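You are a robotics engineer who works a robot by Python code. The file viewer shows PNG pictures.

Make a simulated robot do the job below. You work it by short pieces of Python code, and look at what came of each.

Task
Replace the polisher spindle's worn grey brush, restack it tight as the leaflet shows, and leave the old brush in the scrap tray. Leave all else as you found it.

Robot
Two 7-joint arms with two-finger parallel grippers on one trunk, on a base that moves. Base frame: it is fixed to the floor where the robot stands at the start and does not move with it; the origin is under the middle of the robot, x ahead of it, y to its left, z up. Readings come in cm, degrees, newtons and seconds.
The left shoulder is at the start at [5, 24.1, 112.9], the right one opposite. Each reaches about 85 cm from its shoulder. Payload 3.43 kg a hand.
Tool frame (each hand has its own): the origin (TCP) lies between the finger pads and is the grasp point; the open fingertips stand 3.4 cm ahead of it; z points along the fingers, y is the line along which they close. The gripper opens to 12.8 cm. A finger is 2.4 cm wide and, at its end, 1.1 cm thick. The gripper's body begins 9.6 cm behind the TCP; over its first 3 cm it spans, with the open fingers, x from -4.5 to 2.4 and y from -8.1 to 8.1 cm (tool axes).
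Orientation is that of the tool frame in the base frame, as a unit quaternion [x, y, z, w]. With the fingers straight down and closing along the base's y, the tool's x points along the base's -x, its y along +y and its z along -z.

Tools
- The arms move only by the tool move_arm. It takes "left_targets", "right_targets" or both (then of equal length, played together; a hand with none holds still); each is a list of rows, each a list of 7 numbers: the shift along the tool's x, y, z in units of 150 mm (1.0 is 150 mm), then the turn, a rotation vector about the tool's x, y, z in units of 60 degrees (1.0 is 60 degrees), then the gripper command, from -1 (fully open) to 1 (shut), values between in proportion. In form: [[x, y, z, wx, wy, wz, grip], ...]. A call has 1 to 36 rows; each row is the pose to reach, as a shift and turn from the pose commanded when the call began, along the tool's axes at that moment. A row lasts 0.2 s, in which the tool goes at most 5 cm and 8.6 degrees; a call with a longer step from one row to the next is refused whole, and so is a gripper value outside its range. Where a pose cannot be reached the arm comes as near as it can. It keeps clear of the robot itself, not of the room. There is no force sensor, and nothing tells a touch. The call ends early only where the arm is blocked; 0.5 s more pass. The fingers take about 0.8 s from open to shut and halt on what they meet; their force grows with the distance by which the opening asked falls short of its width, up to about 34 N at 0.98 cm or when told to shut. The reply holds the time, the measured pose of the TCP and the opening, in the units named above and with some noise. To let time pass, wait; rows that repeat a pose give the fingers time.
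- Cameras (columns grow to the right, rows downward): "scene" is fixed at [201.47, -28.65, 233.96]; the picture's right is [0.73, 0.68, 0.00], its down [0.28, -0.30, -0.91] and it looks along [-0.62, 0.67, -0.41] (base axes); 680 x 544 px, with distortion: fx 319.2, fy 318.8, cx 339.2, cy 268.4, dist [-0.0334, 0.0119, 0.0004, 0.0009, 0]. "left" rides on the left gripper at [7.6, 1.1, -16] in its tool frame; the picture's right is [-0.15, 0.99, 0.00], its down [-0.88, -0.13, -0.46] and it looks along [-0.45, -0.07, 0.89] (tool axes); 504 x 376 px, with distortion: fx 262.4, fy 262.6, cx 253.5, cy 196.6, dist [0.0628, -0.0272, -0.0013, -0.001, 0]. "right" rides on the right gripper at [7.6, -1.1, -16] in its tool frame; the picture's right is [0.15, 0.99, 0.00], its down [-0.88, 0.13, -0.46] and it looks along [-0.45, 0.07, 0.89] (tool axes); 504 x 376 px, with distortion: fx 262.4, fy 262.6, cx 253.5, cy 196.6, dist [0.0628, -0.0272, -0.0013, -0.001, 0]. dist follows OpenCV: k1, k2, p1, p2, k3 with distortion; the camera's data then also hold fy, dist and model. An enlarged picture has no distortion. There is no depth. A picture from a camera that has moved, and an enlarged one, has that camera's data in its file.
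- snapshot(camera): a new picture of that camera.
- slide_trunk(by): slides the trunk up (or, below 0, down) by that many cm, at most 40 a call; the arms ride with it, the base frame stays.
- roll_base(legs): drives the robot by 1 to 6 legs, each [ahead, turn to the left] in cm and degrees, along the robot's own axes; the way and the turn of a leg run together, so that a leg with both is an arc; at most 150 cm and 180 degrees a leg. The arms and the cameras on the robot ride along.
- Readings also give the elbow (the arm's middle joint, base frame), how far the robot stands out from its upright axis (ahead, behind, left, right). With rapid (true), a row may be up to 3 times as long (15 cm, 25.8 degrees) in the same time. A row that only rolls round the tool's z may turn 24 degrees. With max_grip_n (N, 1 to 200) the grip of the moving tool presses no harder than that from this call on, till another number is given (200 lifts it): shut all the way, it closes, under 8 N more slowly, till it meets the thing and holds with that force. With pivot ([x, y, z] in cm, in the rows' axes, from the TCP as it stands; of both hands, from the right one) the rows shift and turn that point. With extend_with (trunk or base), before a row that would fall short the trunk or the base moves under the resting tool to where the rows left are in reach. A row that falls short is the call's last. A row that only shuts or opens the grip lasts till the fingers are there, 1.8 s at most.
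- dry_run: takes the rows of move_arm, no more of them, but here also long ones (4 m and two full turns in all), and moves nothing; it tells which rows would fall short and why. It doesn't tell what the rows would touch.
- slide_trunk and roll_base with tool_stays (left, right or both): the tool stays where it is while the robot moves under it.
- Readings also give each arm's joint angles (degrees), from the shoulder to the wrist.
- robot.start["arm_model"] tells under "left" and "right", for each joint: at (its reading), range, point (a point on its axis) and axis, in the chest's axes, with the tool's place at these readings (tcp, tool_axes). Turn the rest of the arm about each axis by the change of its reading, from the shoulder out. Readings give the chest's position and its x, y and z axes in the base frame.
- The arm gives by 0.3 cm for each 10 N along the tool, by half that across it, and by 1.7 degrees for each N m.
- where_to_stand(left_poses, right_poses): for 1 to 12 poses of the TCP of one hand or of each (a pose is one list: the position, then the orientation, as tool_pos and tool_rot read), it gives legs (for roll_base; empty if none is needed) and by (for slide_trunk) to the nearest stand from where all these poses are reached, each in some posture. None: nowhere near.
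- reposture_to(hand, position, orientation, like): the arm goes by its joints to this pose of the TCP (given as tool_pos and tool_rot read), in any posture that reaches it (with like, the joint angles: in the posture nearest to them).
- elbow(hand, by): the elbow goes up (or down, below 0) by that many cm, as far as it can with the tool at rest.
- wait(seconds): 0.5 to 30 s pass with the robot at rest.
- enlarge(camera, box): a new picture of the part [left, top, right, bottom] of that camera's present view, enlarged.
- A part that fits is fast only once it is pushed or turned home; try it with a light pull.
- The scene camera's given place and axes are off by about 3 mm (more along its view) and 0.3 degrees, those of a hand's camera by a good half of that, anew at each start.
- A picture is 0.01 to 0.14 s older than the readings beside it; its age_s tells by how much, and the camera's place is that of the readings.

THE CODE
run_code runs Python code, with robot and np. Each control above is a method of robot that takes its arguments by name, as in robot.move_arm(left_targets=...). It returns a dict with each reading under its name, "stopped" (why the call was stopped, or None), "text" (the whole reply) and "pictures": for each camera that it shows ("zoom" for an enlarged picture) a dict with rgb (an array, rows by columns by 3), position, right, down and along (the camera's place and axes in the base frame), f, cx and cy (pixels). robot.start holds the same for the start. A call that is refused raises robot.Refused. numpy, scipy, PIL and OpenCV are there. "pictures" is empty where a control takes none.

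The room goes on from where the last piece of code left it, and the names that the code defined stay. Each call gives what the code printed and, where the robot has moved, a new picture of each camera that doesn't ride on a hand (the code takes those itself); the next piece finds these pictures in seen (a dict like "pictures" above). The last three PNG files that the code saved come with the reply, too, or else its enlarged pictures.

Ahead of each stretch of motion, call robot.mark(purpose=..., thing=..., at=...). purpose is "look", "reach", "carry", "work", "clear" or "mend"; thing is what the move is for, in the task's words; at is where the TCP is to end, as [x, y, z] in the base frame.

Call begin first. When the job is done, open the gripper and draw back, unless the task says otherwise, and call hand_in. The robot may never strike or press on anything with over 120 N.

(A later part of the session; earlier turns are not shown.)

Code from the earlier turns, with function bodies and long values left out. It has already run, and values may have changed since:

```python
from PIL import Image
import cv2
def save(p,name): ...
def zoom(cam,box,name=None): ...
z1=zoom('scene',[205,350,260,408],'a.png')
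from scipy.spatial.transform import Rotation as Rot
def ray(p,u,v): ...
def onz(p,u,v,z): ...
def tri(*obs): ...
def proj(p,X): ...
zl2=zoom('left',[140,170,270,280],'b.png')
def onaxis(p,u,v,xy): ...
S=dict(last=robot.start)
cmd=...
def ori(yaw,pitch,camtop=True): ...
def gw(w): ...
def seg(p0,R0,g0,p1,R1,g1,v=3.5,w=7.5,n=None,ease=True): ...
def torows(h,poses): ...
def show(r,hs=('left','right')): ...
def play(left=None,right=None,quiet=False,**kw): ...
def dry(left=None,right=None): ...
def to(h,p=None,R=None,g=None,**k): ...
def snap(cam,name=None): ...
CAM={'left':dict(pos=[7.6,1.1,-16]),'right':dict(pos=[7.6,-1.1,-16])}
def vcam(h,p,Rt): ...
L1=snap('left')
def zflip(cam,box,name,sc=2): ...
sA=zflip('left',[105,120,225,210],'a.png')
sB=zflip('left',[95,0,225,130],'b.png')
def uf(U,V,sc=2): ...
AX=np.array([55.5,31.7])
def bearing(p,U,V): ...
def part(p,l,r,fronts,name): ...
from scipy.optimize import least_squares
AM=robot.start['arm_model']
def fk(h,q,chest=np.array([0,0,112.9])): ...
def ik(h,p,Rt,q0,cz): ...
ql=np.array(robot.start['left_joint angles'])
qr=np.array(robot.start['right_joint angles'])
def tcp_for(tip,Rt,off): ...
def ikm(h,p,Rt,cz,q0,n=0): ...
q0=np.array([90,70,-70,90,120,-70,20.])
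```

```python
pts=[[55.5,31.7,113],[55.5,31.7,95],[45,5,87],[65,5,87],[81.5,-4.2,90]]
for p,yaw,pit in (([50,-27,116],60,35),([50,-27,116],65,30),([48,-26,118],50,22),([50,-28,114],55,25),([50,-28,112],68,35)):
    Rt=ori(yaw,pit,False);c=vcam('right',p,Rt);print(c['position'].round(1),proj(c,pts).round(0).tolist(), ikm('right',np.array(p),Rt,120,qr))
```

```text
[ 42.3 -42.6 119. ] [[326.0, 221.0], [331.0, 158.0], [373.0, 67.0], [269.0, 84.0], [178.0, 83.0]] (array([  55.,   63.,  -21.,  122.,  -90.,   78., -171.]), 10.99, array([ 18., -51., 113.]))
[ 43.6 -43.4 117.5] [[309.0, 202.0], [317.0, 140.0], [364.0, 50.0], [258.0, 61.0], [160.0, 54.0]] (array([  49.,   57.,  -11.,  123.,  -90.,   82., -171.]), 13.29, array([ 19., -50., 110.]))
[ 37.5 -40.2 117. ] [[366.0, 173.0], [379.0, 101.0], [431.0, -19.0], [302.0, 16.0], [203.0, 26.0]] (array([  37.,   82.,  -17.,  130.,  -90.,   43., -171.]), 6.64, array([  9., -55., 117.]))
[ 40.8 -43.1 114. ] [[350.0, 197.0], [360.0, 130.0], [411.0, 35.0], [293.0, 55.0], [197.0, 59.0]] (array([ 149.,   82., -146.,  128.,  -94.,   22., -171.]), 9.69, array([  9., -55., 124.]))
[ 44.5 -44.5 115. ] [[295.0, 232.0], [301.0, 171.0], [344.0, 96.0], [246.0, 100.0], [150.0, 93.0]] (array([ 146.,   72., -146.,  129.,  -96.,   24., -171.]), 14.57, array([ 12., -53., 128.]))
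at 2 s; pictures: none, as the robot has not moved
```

```python
qr2=np.array([60,60,-50,110,-70,80,10.])
for p,yaw,pit in (([52,-27,118],55,10),([52,-27,120],58,12),([50,-26,116],55,5)):
    Rt=ori(yaw,pit,True);c=vcam('right',p,Rt);print(c['position'].round(1),proj(c,pts).round(0).tolist(), ikm('right',np.array(p),Rt,120,qr2))
for n,tip,yaw,pit in [('new',(81.5,-4.2,89.7),15,38),('sp low',(55.5,31.7,93.7),52,38),('sp up',(55.5,31.7,117.6),52,38)]:
    Rt=ori(yaw,pit,True);print('  R',n,*ikm('right',tcp_for(tip,Rt,[-1.2,0,3.4]),Rt,120,np.array([80,0,-90,50,-110,40,30.])))
pr=to('right',[52,-27,112],ori(56,11,True));print(len(pr))
dry(right=pr)
```

```text
[ 42.8 -38.2 128.1] [[115.0, 54.0], [128.0, 132.0], [111.0, 234.0], [206.0, 207.0], [285.0, 203.0]] (array([ 38.,  79., -27., 105., -37.,  41., -57.]), 0.0, array([ 10., -54., 116.]))
[ 43.6 -38.3 130.6] [[131.0, 56.0], [142.0, 131.0], [123.0, 230.0], [214.0, 207.0], [292.0, 205.0]] (array([ 53.,  78., -38., 102., -38.,  47., -55.]), 0.0, array([ 12., -54., 117.]))
[ 40.4 -37.9 124.9] [[127.0, 68.0], [135.0, 144.0], [118.0, 243.0], [213.0, 218.0], [294.0, 213.0]] (array([ 15.,  82., -13., 111., -22.,  34., -74.]), 0.0, array([  8., -55., 116.]))
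  R new [  79.    1.  -96.   31. -117.   29.   32.] 0.0 [ 35. -23. 114.]
  R sp low [  80.  -18.  -95.   57. -128.   38.   40.] 0.0 [ 33. -13. 115.]
  R sp up [111. -19. -88.  51. -92.  50.  26.] 0.0 [ 32. -12. 130.]
24
every row is in reach
at 2 s; pictures: scene
```

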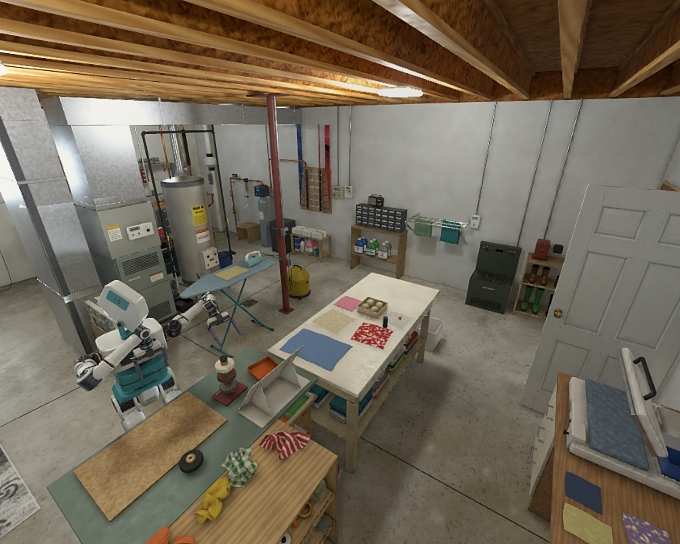

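```python
TOP={'left':False,'right':True}
def Rof(h,s): return ori(s[3],s[4],TOP[h])*Rot.from_rotvec([0,0,np.radians(s[5])])
ST={'left':np.r_[cmd['left']['p'],1,36,0,12.8],'right':np.r_[cmd['right']['p'],56,90,-124,12.8]}
print((Rof('right',ST['right']).inv()*cmd['right']['R']).magnitude(),(Rof('left',ST['left']).inv()*cmd['left']['R']).magnitude())
def W(p=None,yaw=None,pit=None,roll=None,w=None,v=3.5,b=1.0,om=7.8,z=None): return dict(p=p,yaw=yaw,pit=pit,roll=roll,w=w,v=v,b=b,om=om,z=z)
def traj(h,wps,n=None):
    P=[ST[h].copy()];T=[];B=[]
    for w in wps:
        s=P[-1].copy()
        if w['p'] is not None: s[:3]=w['p']
        for k,i in(('z',2),('yaw',3),('pit',4),('roll',5),('w',6)):
            if w[k] is not None: s[i]=w[k]
        ss=[P[-1]+(s-P[-1])*t for t in np.linspace(0,1,13)]
        ang=12*max(np.degrees((Rof(h,a).inv()*Rof(h,b)).magnitude()) for a,b in zip(ss,ss[1:]))
        T.append(max(np.linalg.norm(s[:3]-P[-1][:3])/w['v'],ang/w['om'],abs(s[6]-P[-1][6])/3.0,0.5));B.append(w['b']);P.append(s)
    # rest before and after, parabolic blends at every corner
    P=[P[0]]+P+[P[-1]];e0=min(0.6,T[0]/2);e1=min(0.8,T[-1]/2);T=[e0]+T+[e1]
    bl=[e0]+[min(B[i],T[i+1]/2,T[i+2]/2) for i in range(len(B)-1)]+[e1]
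    tk=np.r_[0,np.cumsum(T)];V=[(P[i+1]-P[i])/T[i] for i in range(len(T))]
    def at(t):
        i=min(np.searchsorted(tk,t,side='right')-1,len(T)-1);s=P[i]+V[i]*(t-tk[i])
        for j,b in enumerate(bl):
            d=abs(t-tk[j+1])
            if b>0 and d<b: s=s+(V[j+1]-V[j])*(b-d)**2/(4*b)
        return s
    N=max(int(np.ceil(tk[-1])),n or 0)
    return [at(tk[-1]*(i+1)/N) for i in range(N-1)]+[P[-1]]
def poses(h,ss): return [(s[:3],Rof(h,s),gw(s[6])) for s in ss]
def go(left=None,right=None,test=False,**kw):
    D={h:w for h,w in(('left',left),('right',right)) if w}
    TT={h:traj(h,w) for h,w in D.items()}
    if test: print({h:len(t) for h,t in TT.items()}); return dry(**{h:poses(h,t) for h,t in TT.items()})
    try: r=play(**{h:poses(h,t) for h,t in TT.items()},**kw)
    finally:
        for h in TT: ST[h]=TT[h][-1].copy()
    return r
robot.mark(purpose='reach',thing='spindle knob',at=[55.5,31.8,119.5])
r=robot.slide_trunk(by=8)
for h in cmd: cmd[h]['p']=cmd[h]['p']+[0,0,8]; ST[h][2]+=8
show(r)
wl=[W([55.5,31.8,119.5],0,90,176,7)];wr=[W([52,-27,119],56,11,0)]
go(wl,wr,test=True)
```

```text
1.267886079296281e-16 4.610090873601837e-18
t 4.0 stopped None chest z 120.87
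  left [42.04, 43.13, 123.87] err [ 0.04  0.13 -0.13] [0.  0.3 0.2] w 12.81 q [59.5, 111.9, -29.3, 126.6, 94.6, -59.5, 29.3] elb [-3.34, 53.43, 127.7]
  right [30.43, 1.83, 118.17] err [ 0.14 -0.07 -0.19] [0. 0. 0.] w 12.81 q [106.7, 6.3, -66.3, 100.8, -67.5, 110.6, -77.8] elb [34.54, -25.6, 130.57]
{'left': 26, 'right': 21}
every row is in reach
at 4 s; pictures: scene
```

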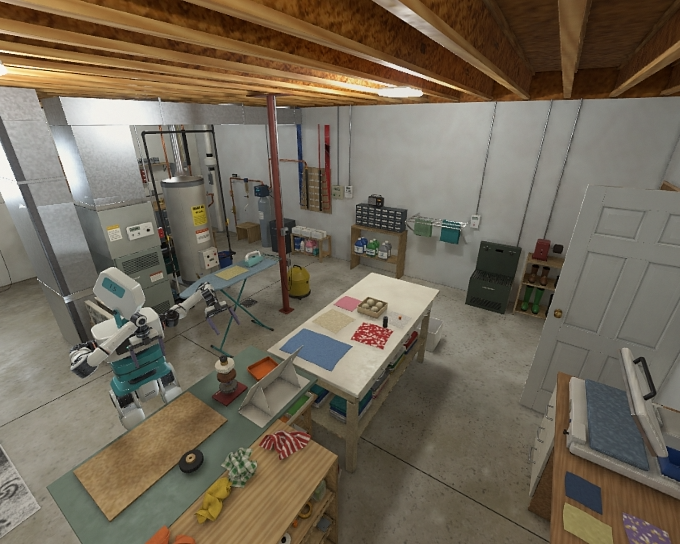

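```python
go(wl,wr)
L2=snap('left');R2=snap('right')
Image.fromarray(np.hstack([L2['rgb'],R2['rgb']])).save('a.png')
def zat(cam,X,half,name=None,ref=None,sc=2,flip=False):
    p0=ref if ref is not None else snap(cam)
    u,v=proj(p0,X)[0];H,Wd=p0['rgb'].shape[:2];hh=half*H/Wd
    box=[max(0,u-half),max(0,v-hh),min(Wd,u+half),min(H,v+hh)]
    p=zoom(cam,[int(round(b)) for b in box])
    if name:
        im=p['rgb'][::-1,::-1] if flip else p['rgb']
        Image.fromarray(im).resize((int(im.shape[1]*sc),int(im.shape[0]*sc)),Image.LANCZOS).save(name)
    return p
zl=zat('left',[55.5,31.8,113.4],75,'b.png')
zr=zat('right',[55.5,31.8,103],66,'c.png')
```

```text
t 9.7 stopped None chest z 121.01
  left [55.44, 31.83, 119.45] err [-0.06  0.03 -0.05] [-0.   0.1  0. ] w 6.99 q [112.8, 35.6, -88.6, 56.2, 97.8, -112.6, -153.6] elb [29.33, 40.72, 131.21]
  right [52.36, -27.02, 118.92] err [ 0.36 -0.02 -0.08] [-0.   0.   0.1] w 12.81 q [72.5, 82.9, -66.5, 103.4, -26.4, 39.9, -65.7] elb [10.64, -54.68, 119.9]
at 10 s; pictures: scene, a.png, b.png, c.png
```

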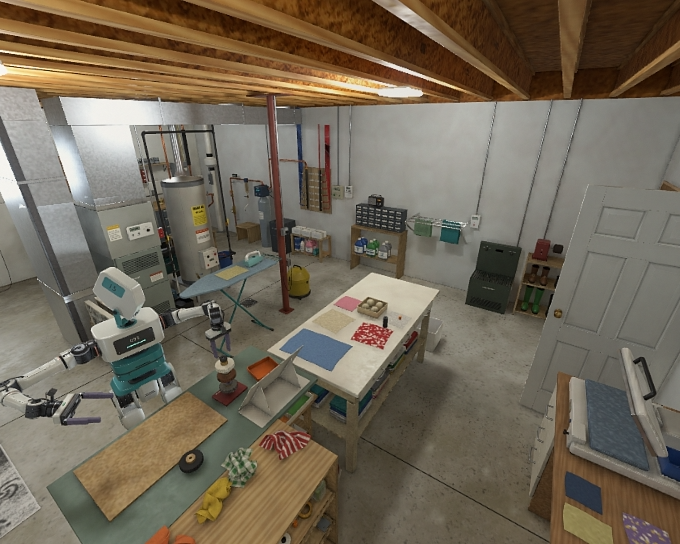

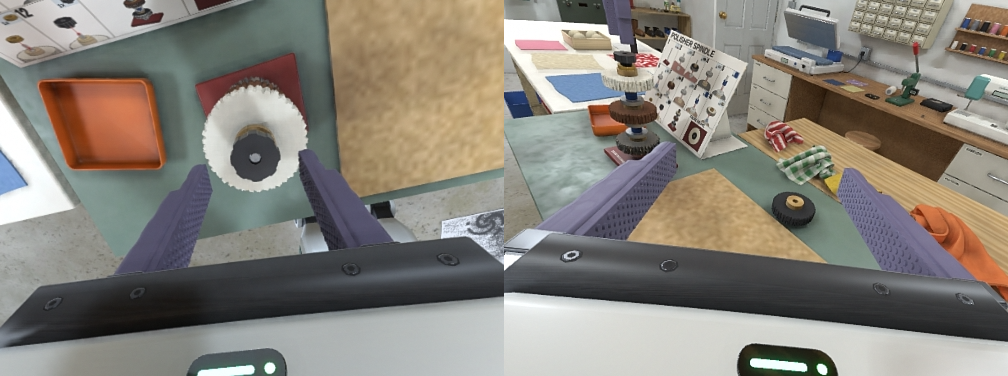

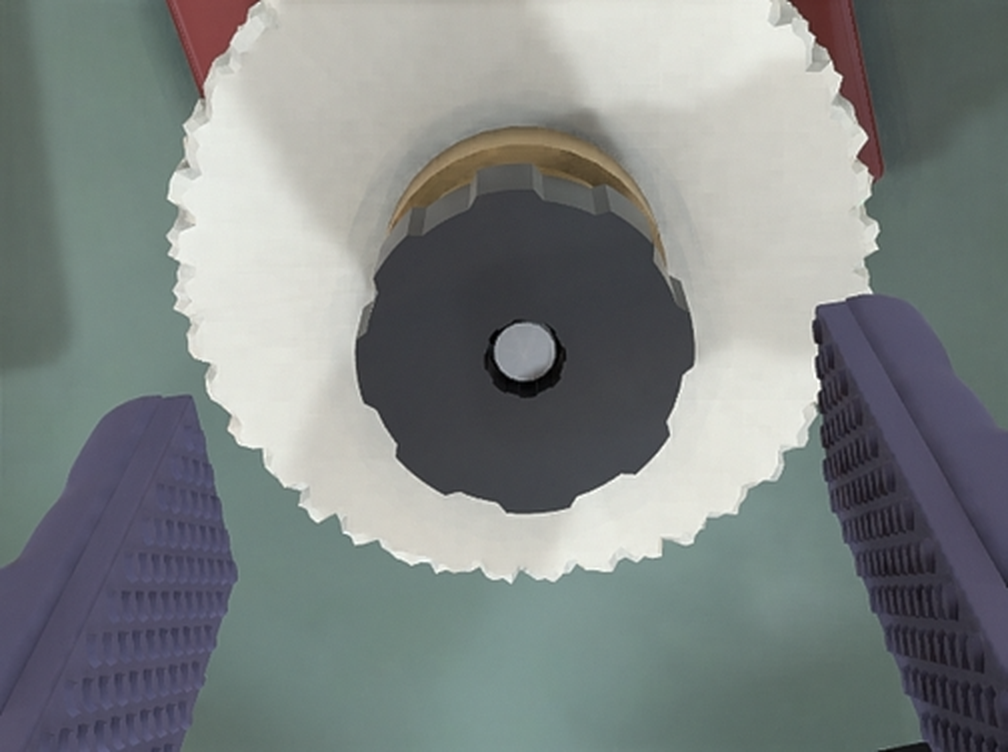

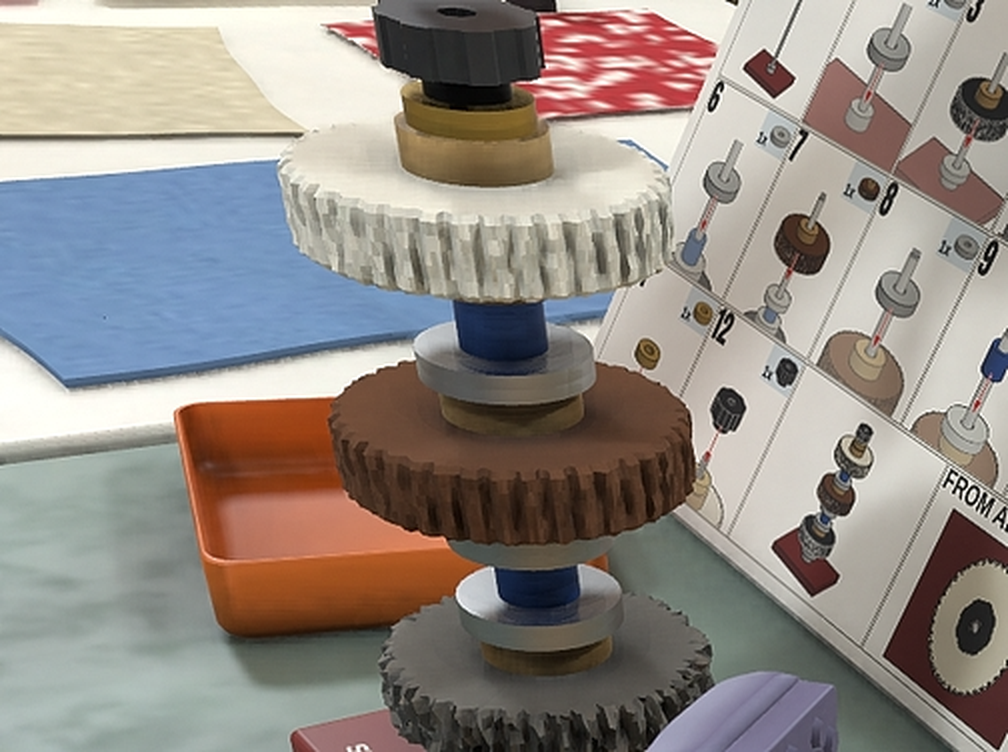

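```python
def ud(U,V,sc=2): return (U+.5)/sc-.5,(V+.5)/sc-.5
print(tri((zl,*ud(526,356)),(zr,*ud(457,12))), tri((zl,*ud(526,356)),(z1,256,73)),tri((zr,*ud(457,12)),(z1,256,73)))
print(onz(zl,*ud(526,356),113.4))
rs=[robot.snapshot(camera='left') for _ in range(6)]
for r in rs: print(r.get('left_tool_pos'),r.get('left_tool_rot'),r['pictures']['left']['position'],r['pictures']['left']['along'],r.get('right_tool_pos'),r.get('time_s'))
def tcam(h,p):
    d=dict(p); d.update(CAM[h]); return d
zt=tcam('left',zl)
for U,V in [(193,396),(237,577),(817,307),(821,470)]: print(onz(zt,*ud(U,V),3.4).round(2))
print('knob in tool',onz(zt,*ud(526,356),119.45-113.4).round(2))
print('knob dia',np.linalg.norm(onz(zl,*ud(356,360),113.4)-onz(zl,*ud(695,350),113.4)),'hole',np.linalg.norm(onz(zl,*ud(485,358),113.4)-onz(zl,*ud(566,355),113.4)),'tip',np.linalg.norm(onz(zl,*ud(494,351),113.1)-onz(zl,*ud(556,351),113.1)))
```

```text
(array([ 55.82,  31.51, 113.57]), [0.01, 0.01]) (array([ 55.7 ,  31.53, 113.19]), [0.02, 0.02]) (array([ 55.88,  31.48, 113.48]), [0.12, 0.12])
[ 55.76447462  31.50882862 113.4       ]
None None [ 63.3   31.13 135.37] [-0.4565  0.0334 -0.8891] None None
None None [ 63.3   31.13 135.37] [-0.4565  0.0334 -0.8891] None None
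None None [ 63.3   31.13 135.37] [-0.4565  0.0334 -0.8891] None None
None None [ 63.3   31.13 135.37] [-0.4565  0.0334 -0.8891] None None
None None [ 63.3   31.13 135.37] [-0.4565  0.0334 -0.8891] None None
None None [ 63.3   31.13 135.37] [-0.4565  0.0334 -0.8891] None None
[ 1.04 -3.48  3.4 ]
[-1.31 -3.48  3.4 ]
[1.05 3.7  3.4 ]
[-0.93  3.61  3.4 ]
knob in tool [0.06 0.27 6.05]
knob dia 4.397419549351553 hole 1.0513940039369094 tip 0.8140519290749337
at 10 s; pictures: none, as the robot has not moved
```

```python
def mkcam(s,az=8.45,tl=27.17,pos=(7.6,1.1,-16)):
    a,t=np.radians([az,tl]);al=np.array([-np.sin(t)*np.cos(a),-s*np.sin(t)*np.sin(a),np.cos(t)]);ri=np.array([-s*np.sin(a),np.cos(a),0])
    return dict(position=np.array([pos[0],s*pos[1],pos[2]]),right=ri,along=al,down=np.cross(al,ri))
CAM={'left':mkcam(1),'right':mkcam(-1)};print(CAM)
def ccam(h,p):
    d=dict(p);c=cmd[h];d['position']=c['p']+c['R'].apply(CAM[h]['position'])
    for k in('right','down','along'): d[k]=c['R'].apply(CAM[h][k])
    return d
zt=tcam('left',zl)
for U,V in [(193,396),(237,577),(817,307),(821,470)]: print(onz(zt,*ud(U,V),3.4).round(2))
print(onz(ccam('left',zl),*ud(526,356),113.45))
def grip(h,w,n=1,**kw):
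    c=cmd[h];r=play(**{h:[(c['p'],c['R'],gw(w))]*n},**kw);ST[h][6]=w;return r
AX=np.array([55.72,31.63])
SB=[200,350,262,408]
s0=zoom('scene',SB)
go([W([*AX,115.1],w=6.0,v=1.8)])
k0=zat('left',[*AX,113.4],75)
grip('left',0,max_grip_n=34)
k1=zat('left',[*AX,113.4],75)
robot.mark(purpose='work',thing='spindle knob',at=[*AX,115.1])
go([W(roll=156,om=7)])
k2=zat('left',[*AX,113.4],75)
s1=zoom('scene',SB)
Image.fromarray(np.hstack([k0['rgb'],k1['rgb'],k2['rgb']])).save('a.png')
Image.fromarray(np.hstack([s0['rgb'],s1['rgb']])).save('b.png')
```

```text
{'left': {'position': array([  7.6,   1.1, -16. ]), 'right': array([-0.14694628,  0.98914447,  0.        ]), 'along': array([-0.45167519, -0.0671004 ,  0.88965559]), 'down': array([-0.87999791, -0.13073158, -0.45663217])}, 'right': {'position': array([  7.6,  -1.1, -16. ]), 'right': array([0.14694628, 0.98914447, 0.        ]), 'along': array([-0.45167519,  0.0671004 ,  0.88965559]), 'down': array([-0.87999791,  0.13073158, -0.45663217])}}
[ 1.1  -3.62  3.4 ]
[-1.25 -3.62  3.4 ]
[1.11 3.6  3.4 ]
[-0.89  3.51  3.4 ]
[ 55.62881256  31.65826403 113.45      ]
t 11.2 stopped None chest z 121.01
  left [55.87, 31.8, 115.02] err [ 0.15  0.17 -0.08] [-0.   0.1  0. ] w 6.4 q [108.1, 38.4, -88.2, 61.9, 96.7, -108.3, -151.2] elb [29.12, 41.83, 129.05]
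t 12.2 stopped None chest z 121.01
  left [55.86, 31.76, 115.01] err [ 0.14  0.13 -0.09] [-0.   0.1  0. ] w 4.23 q [108.0, 38.4, -88.1, 61.9, 96.7, -108.3, -151.2] elb [29.12, 41.83, 129.05]
t 13.9 stopped None chest z 120.98
  left [55.85, 31.82, 115.02] err [ 0.13  0.19 -0.08] [-0.2  0.2 -0.1] w 4.23 q [109.3, 38.5, -90.3, 61.9, 98.2, -107.5, -131.5] elb [29.23, 41.76, 129.07]
at 14 s; pictures: scene, a.png, b.png
```

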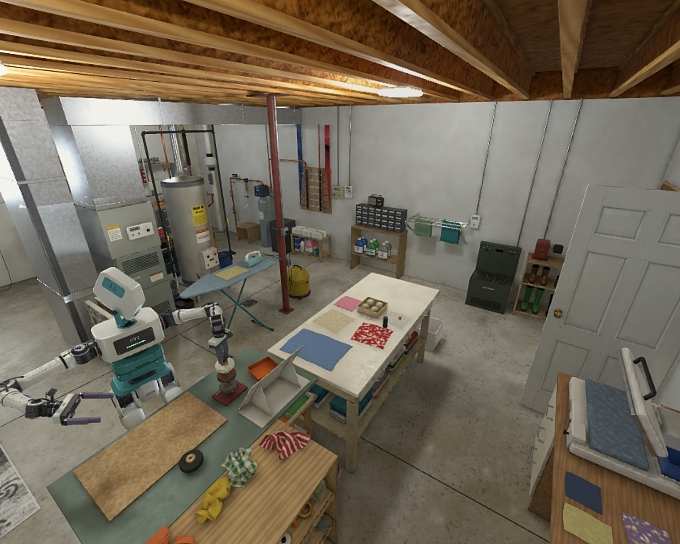

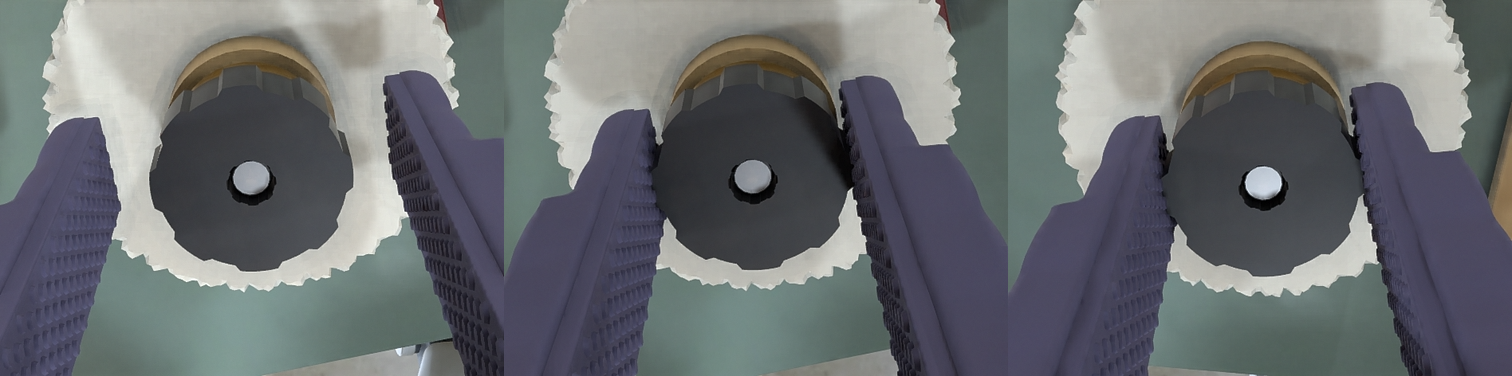

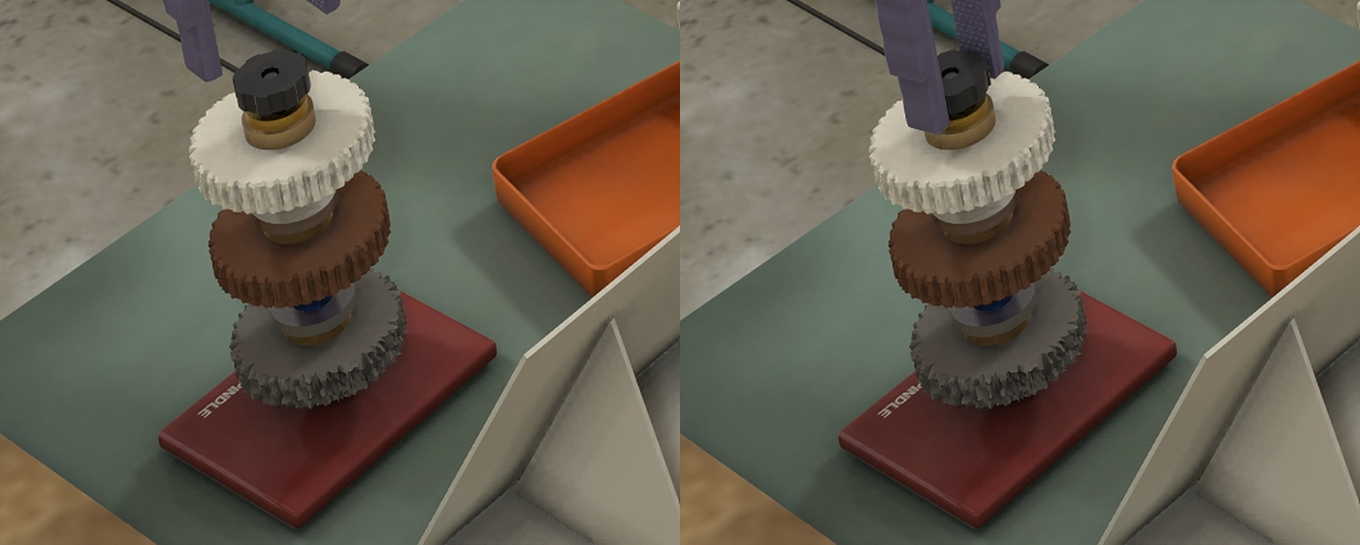

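```python
for k,(u,v) in ((k0,(251.5,181)),(k1,(752-504,180)),(k2,(1263-1008,187))): print(onz(tcam('left',k),u,v,1.65).round(2))
RB=[105,35,145,65]
q0=zoom('right',RB)
try:
    go([W(roll=-145,z=115.25,om=18)])
except robot.Refused as e:
    print('refused',e)
k3=zat('left',[*AX,113.4],75)
q1=zoom('right',RB)
Image.fromarray(np.hstack([q0['rgb'],q1['rgb'],k3['rgb']])).save('a.png')
```

```text
[-0.23  0.05  1.65]
[-0.23 -0.03  1.65]
[-0.24 -0.03  1.65]
t 18.1 stopped None chest z 120.71
  left [55.83, 31.49, 114.92] err [ 0.11 -0.14 -0.33] [-0.  -0.1  0.1] w 4.23 q [117.0, 37.9, -104.7, 62.5, 107.7, -101.6, 168.6] elb [28.4, 41.58, 131.65]
at 18 s; pictures: scene, a.png
```

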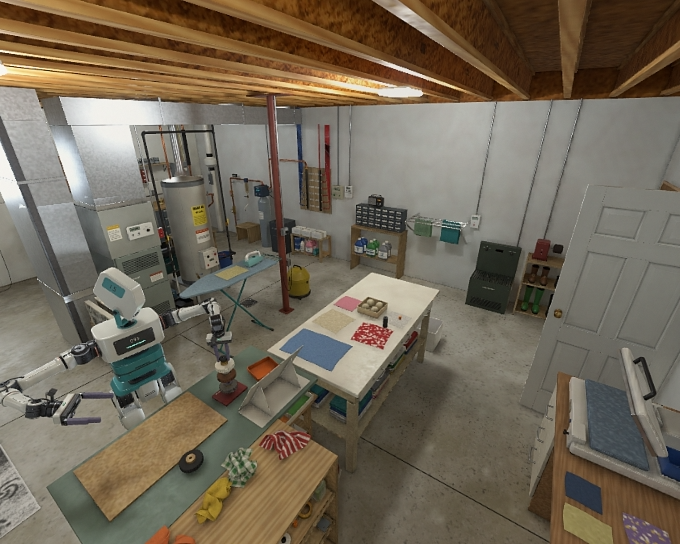

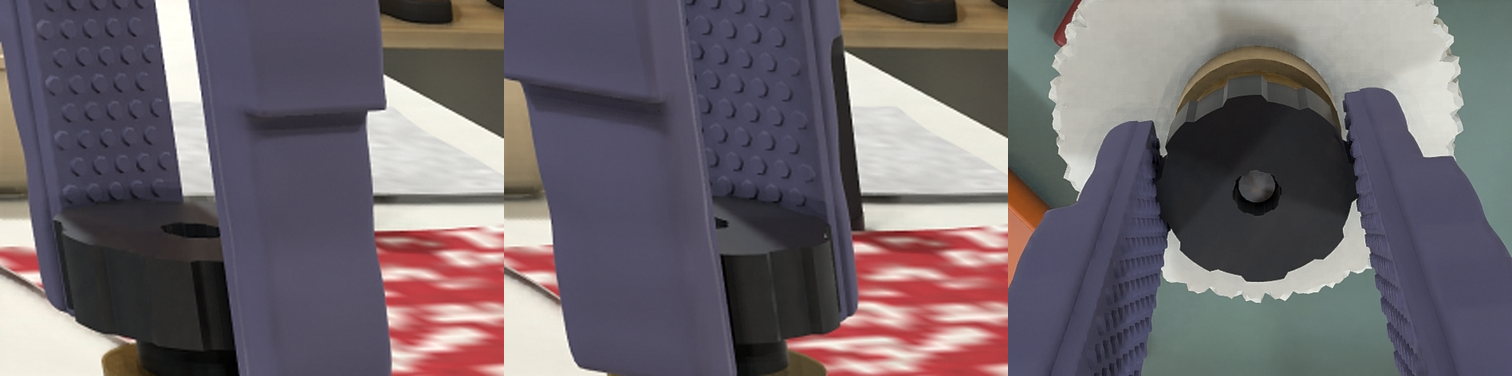

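```python
def render(p,ref):
    # resample picture p into the view of picture ref (same camera place)
    H,Wd=ref['rgb'].shape[:2];u,v=np.meshgrid(np.arange(Wd),np.arange(H))
    mx=((u-ref['cx'])/ref['f']*p['f']+p['cx']).astype('f4');my=((v-ref['cy'])/ref['f']*p['f']+p['cy']).astype('f4')
    return cv2.remap(p['rgb'],mx,my,cv2.INTER_CUBIC)
RB2=[107,46,149,77]
q2=zoom('right',RB2)
im=np.hstack([render(zr,q2),q2['rgb']])
Image.fromarray(im).resize((2016,752),Image.LANCZOS).save('a.png')
print(proj(ccam('right',q2),[[*AX,113.4],[*AX,112.4]]))
s2=zoom('scene',[210,350,240,374]);
Image.fromarray(np.hstack([render(s0,s2),s2['rgb']])).save('b.png')
print(proj(s2,[[*AX,113.4],[*AX,112.4]]))
print(onz(tcam('left',k3),1257-1008,192,1.65))
```

```text
[[181.00509005  97.34089446]
 [189.39732245 157.10602446]]
[[315.9257898  199.68482356]
 [320.01924365 221.23627731]]
[-0.24373015 -0.01235427  1.65      ]
at 18 s; pictures: b.png
```

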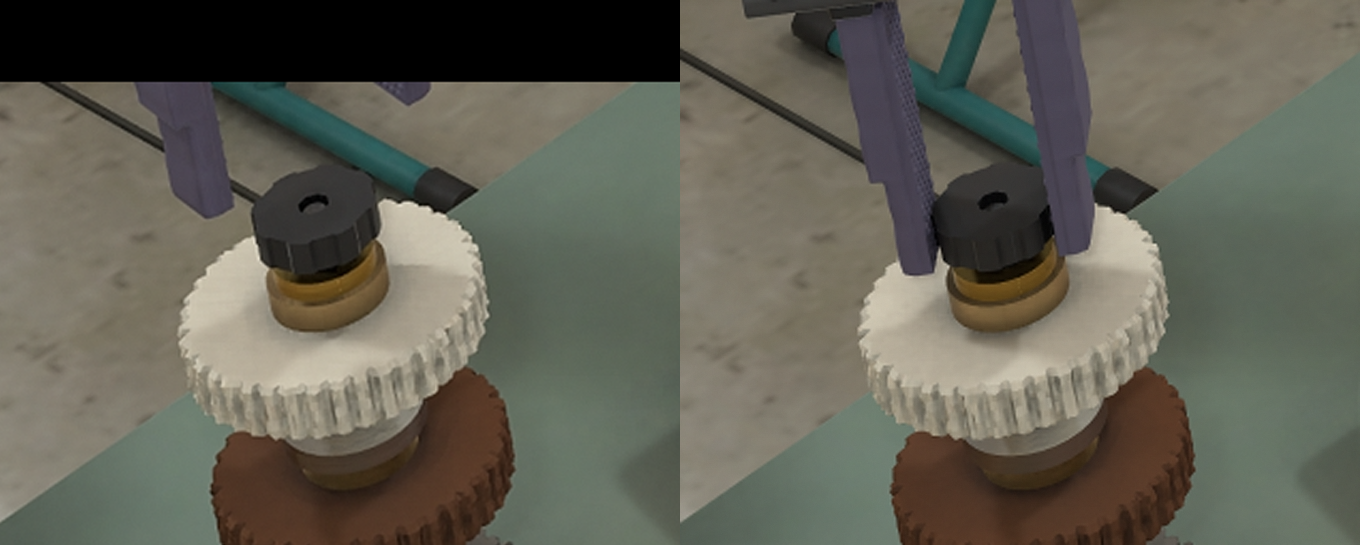

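View /workdir/runs/start0/a.png

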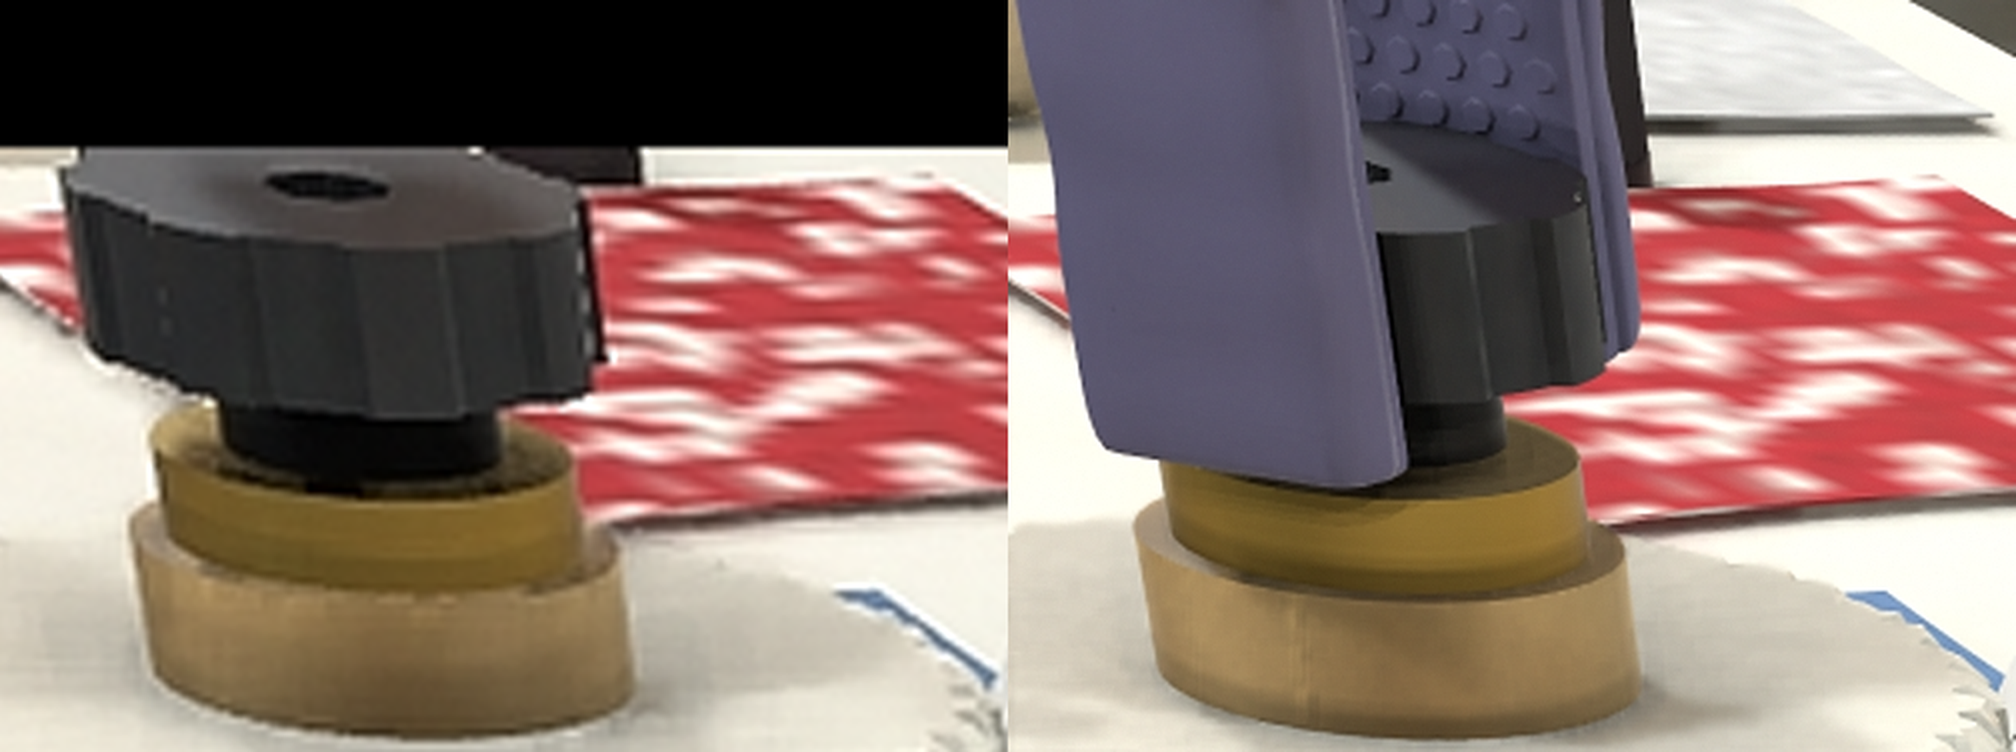

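```python
go([W(z=115.6,v=0.3)])
q3=zoom('right',RB2)
Image.fromarray(np.hstack([q2['rgb'],q3['rgb']])).resize((2016,752),Image.LANCZOS).save('a.png')
```

```text
t 18.9 stopped None chest z 120.75
  left [55.84, 31.5, 114.93] err [ 0.12 -0.13 -0.67] [-0.   0.   0.1] w 4.23 q [117.0, 37.8, -104.7, 62.5, 107.7, -101.7, 168.7] elb [28.4, 41.58, 131.65]
at 19 s; pictures: scene
```

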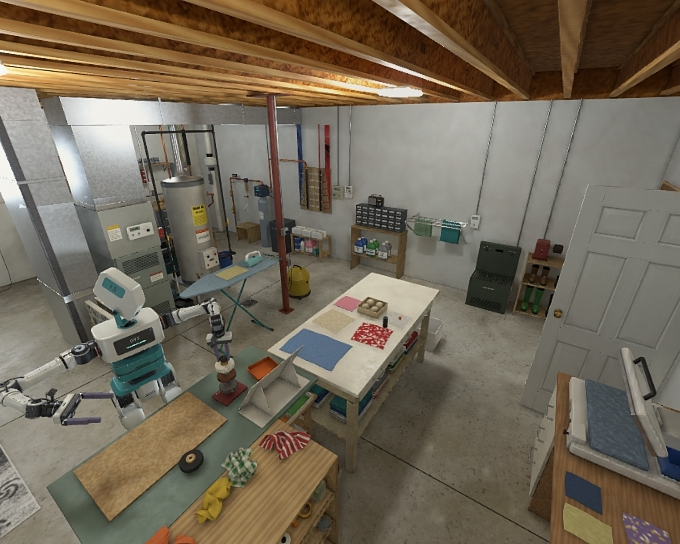

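View /workdir/runs/start0/a.png

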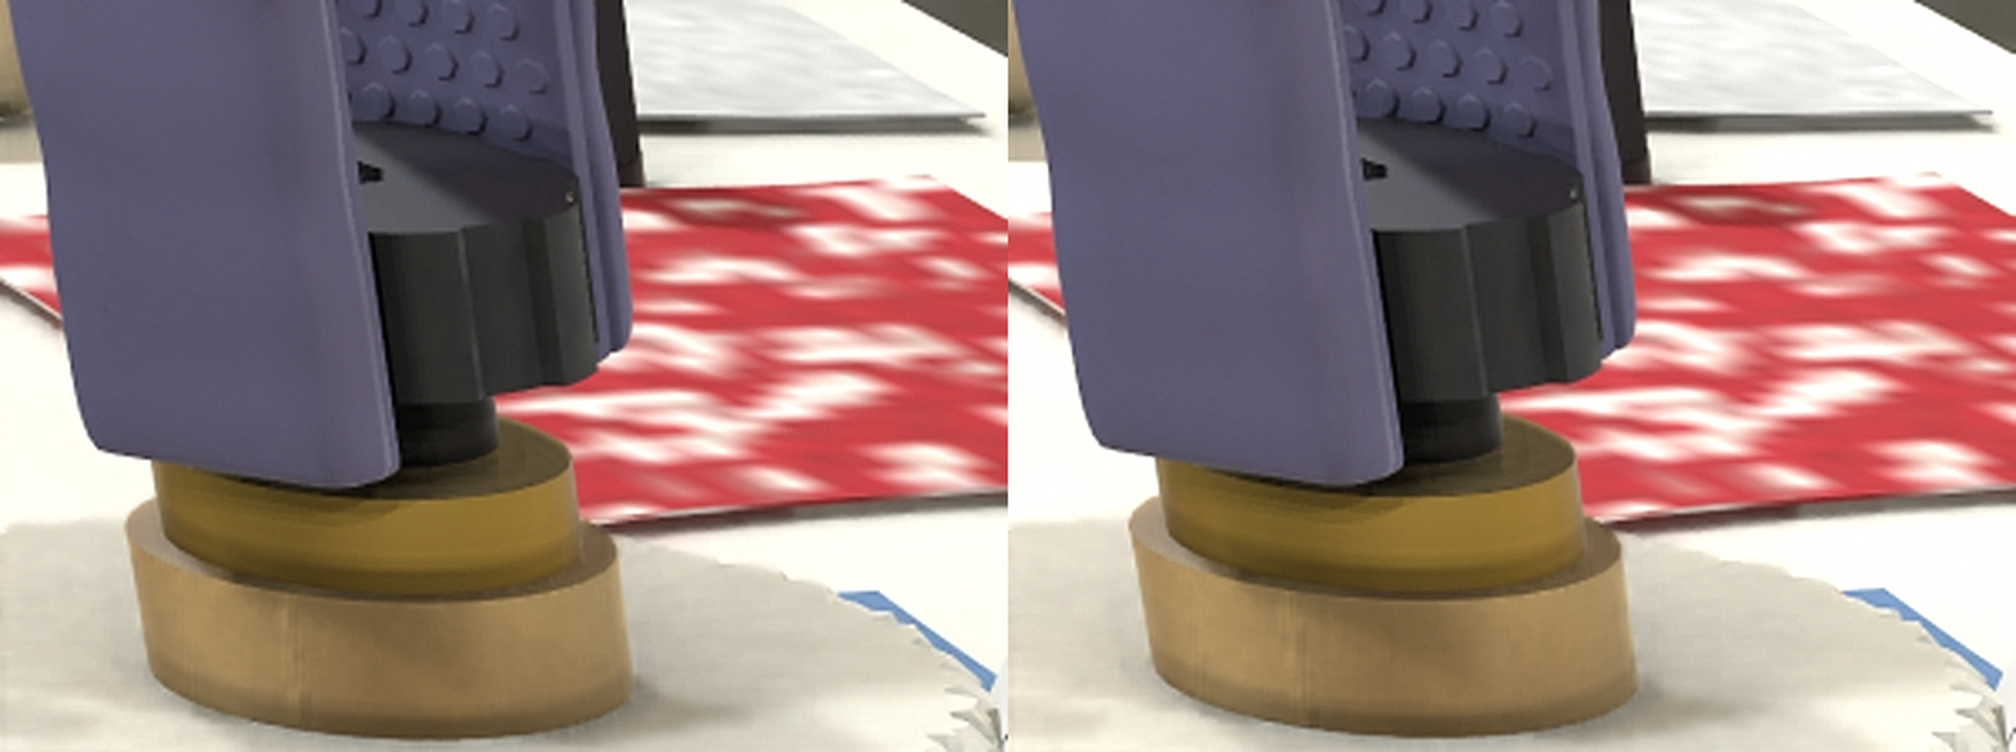

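```python
AX=np.array([55.64,31.62])
turned=321.
def hold(h,s,w): s=s.copy();s[6]=w;return s
def seq(h,items,**kw):
    # items: lists of waypoints or ('g',width): a row that only works the grip
    s0=ST[h].copy();ss=[]
    for it in items:
        if isinstance(it,tuple): new=[hold(h,ST[h],it[1])]*(it[2] if len(it)>2 else 1)
        else: new=traj(h,it)
        ss+=new;ST[h]=new[-1].copy()
    try: return play(**{h:poses(h,ss)},**kw)
    except robot.Refused: ST[h]=s0;raise
PITCH=0.125
def stroke_off(bias=0.15):
    global turned
    z0=115.1+turned/360*PITCH;z1=z0+331/360*PITCH+bias
    r=seq('left',[('g',5.8),[W([*AX,z0],roll=188,om=23)],('g',0),[W(roll=-143,z=z1,om=23)]],max_grip_n=200)
    turned+=331;return r
stroke_off()
def knobpics(prev):
    q=zoom('right',[107,40,149,71]);k=zoom('left',[190,130,320,227])
    Image.fromarray(np.hstack([render(prev,q),q['rgb'],k['rgb']])).save('k.png');return q
q4=knobpics(q3)
```

```text
t 27.3 stopped None chest z 120.93
  left [55.65, 31.59, 115.27] err [ 0.01 -0.03 -0.21] [-0.  -0.1  0.3] w 4.16 q [116.8, 37.9, -104.1, 62.3, 107.4, -102.0, 166.9] elb [28.0, 41.51, 132.02]
at 27 s; pictures: scene, k.png
```

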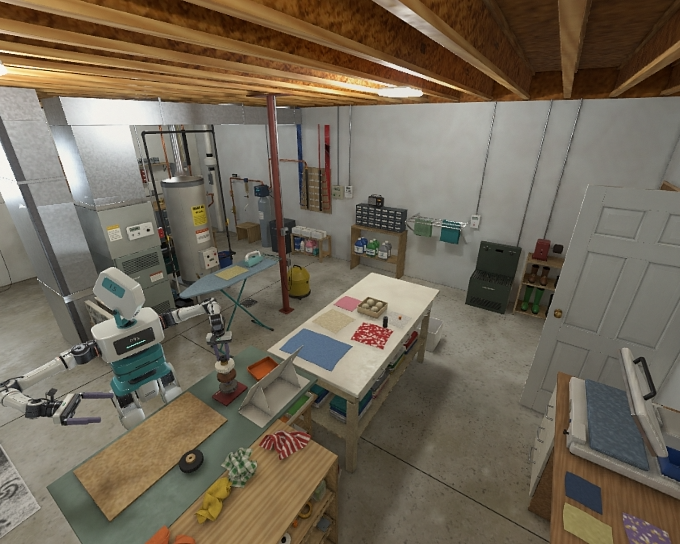

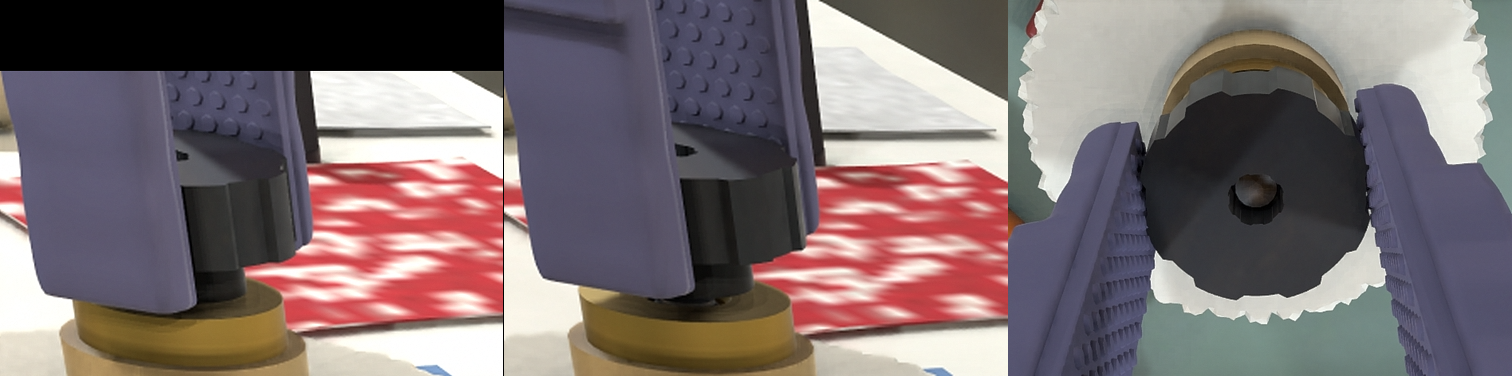

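```python
def knobgap(q):
    im=cv2.GaussianBlur(q['rgb'],(3,3),0).astype(float)
    # lower rim of the knob against the cloth, and the washer's upper front edge
    a=[];b=[]
    for c in range(256,282,2):
        col=im[:,c,0];dark=col<75
        rows=[r for r in range(60,290) if dark[r-12:r].all() and not dark[r] and col[r+4]>110]
        if rows:a.append(rows[-1])
    for c in range(215,250,3):
        col=im[295:335,c,0];b.append(295+np.argmax(np.diff(col)))
    return np.mean(a),np.mean(b),round((np.mean(b)-np.mean(a))/60,3)
print(knobgap(render(q3,q4) is None or dict(rgb=render(q3,q4))),knobgap(q4))
hist=[(turned,knobgap(q4)[2])];qp=q4
for i in range(2):
    stroke_off(0.22);qp=knobpics(qp);g=knobgap(qp);hist.append((turned,g[2]));print(g)
    if hist[-1][1]-hist[-2][1]>0.2: break
print(hist)
```

```text
(np.float64(262.46153846153845), np.float64(317.0), np.float64(0.909)) (np.float64(258.53846153846155), np.float64(320.4166666666667), np.float64(1.031))
t 35.5 stopped None chest z 120.97
  left [55.64, 31.75, 115.54] err [ 0.    0.13 -0.12] [ 0.1  0.1 -0.1] w 4.17 q [116.9, 37.6, -104.3, 61.9, 107.4, -102.2, 166.5] elb [28.04, 41.63, 132.15]
(np.float64(254.07692307692307), np.float64(322.25), np.float64(1.136))
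t 43.7 stopped None chest z 120.81
  left [55.72, 31.67, 115.63] err [ 0.08  0.05 -0.15] [ 0.2 -0.2  0.2] w 4.17 q [117.3, 37.6, -104.3, 62.0, 107.5, -102.3, 166.7] elb [28.19, 41.54, 132.27]
(np.float64(239.0), np.float64(316.8333333333333), np.float64(1.297))
[(652.0, np.float64(1.031)), (983.0, np.float64(1.136)), (1314.0, np.float64(1.297))]
at 44 s; pictures: scene, k.png
```

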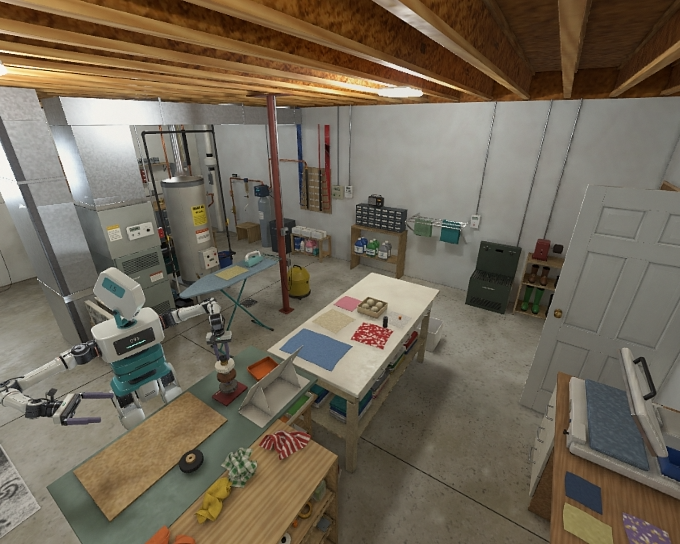

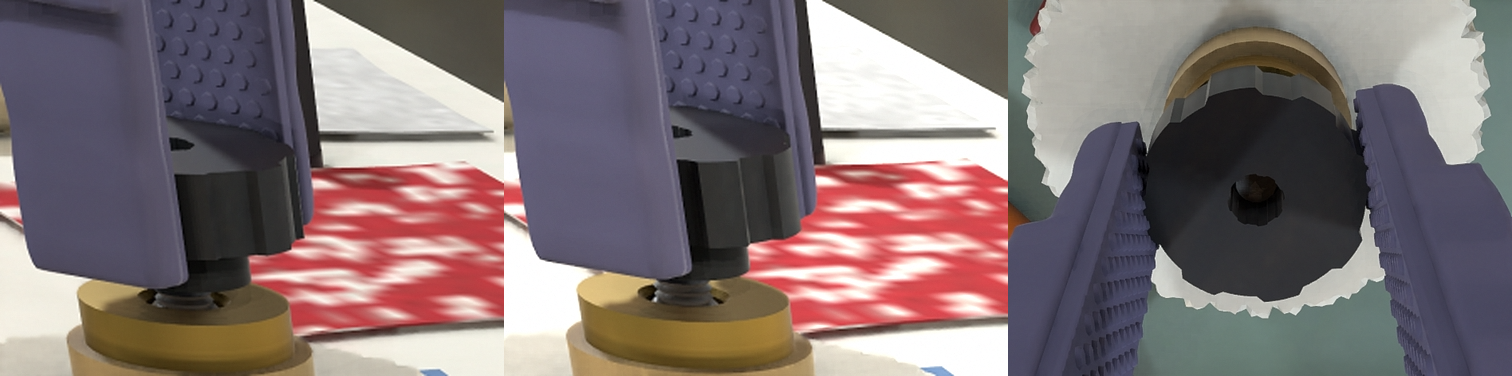

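```python
def stroke_off(bias=0.28):
    global turned
    z0=115.15+turned/360*PITCH;z1=z0+331/360*PITCH
    r=seq('left',[('g',5.8),[W([*AX,z0],roll=188,om=23)],('g',0),[W(roll=-110,z=z1,om=23),W(roll=-143,z=z1+bias,om=16)]],quiet=True)
    turned+=331;return r
def knobgap(q):
    im=cv2.GaussianBlur(q['rgb'],(3,3),0).astype(float)
    a=[];b=[]
    for c in range(256,282,2):
        col=im[:,c,0];dark=col<75
        rows=[r for r in range(60,290) if dark[r-12:r].all() and not dark[r] and col[r+4]>110]
        if rows:a.append(rows[-1])
    for c in range(215,250,3):
        col=im[335:374,c,2]-0.3*im[335:374,c,0];b.append(335+np.argmax(np.diff(col)))
    return float(np.mean(a)),float(np.mean(b)),round(float(np.mean(b)-np.mean(a))/60,3)
print(knobgap(q4),knobgap(qp))
g0=knobgap(qp)[2]-0.02;t0=turned
for i in range(3):
    r=stroke_off();qp=knobpics(qp);g=knobgap(qp);ex=g[2]-g0-(turned-t0)/360*PITCH
    print(turned,g,round(ex,2),r['left_grip_width'],round(r['left_tool_pos'][2]-r['chest position'][2]-cmd['left']['p'][2]+120.9,2))
    if abs(ex)>0.13: break
```

```text
(258.53846153846155, 371.25, 1.879) (239.0, 371.75, 2.212)
1645.0 (234.07692307692307, 369.1666666666667, 2.251) -0.06 4.17 -0.16
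1976.0 (212.69230769230768, 369.5, 2.613) 0.19 4.2 0.05
at 62 s; pictures: scene, k.png
```

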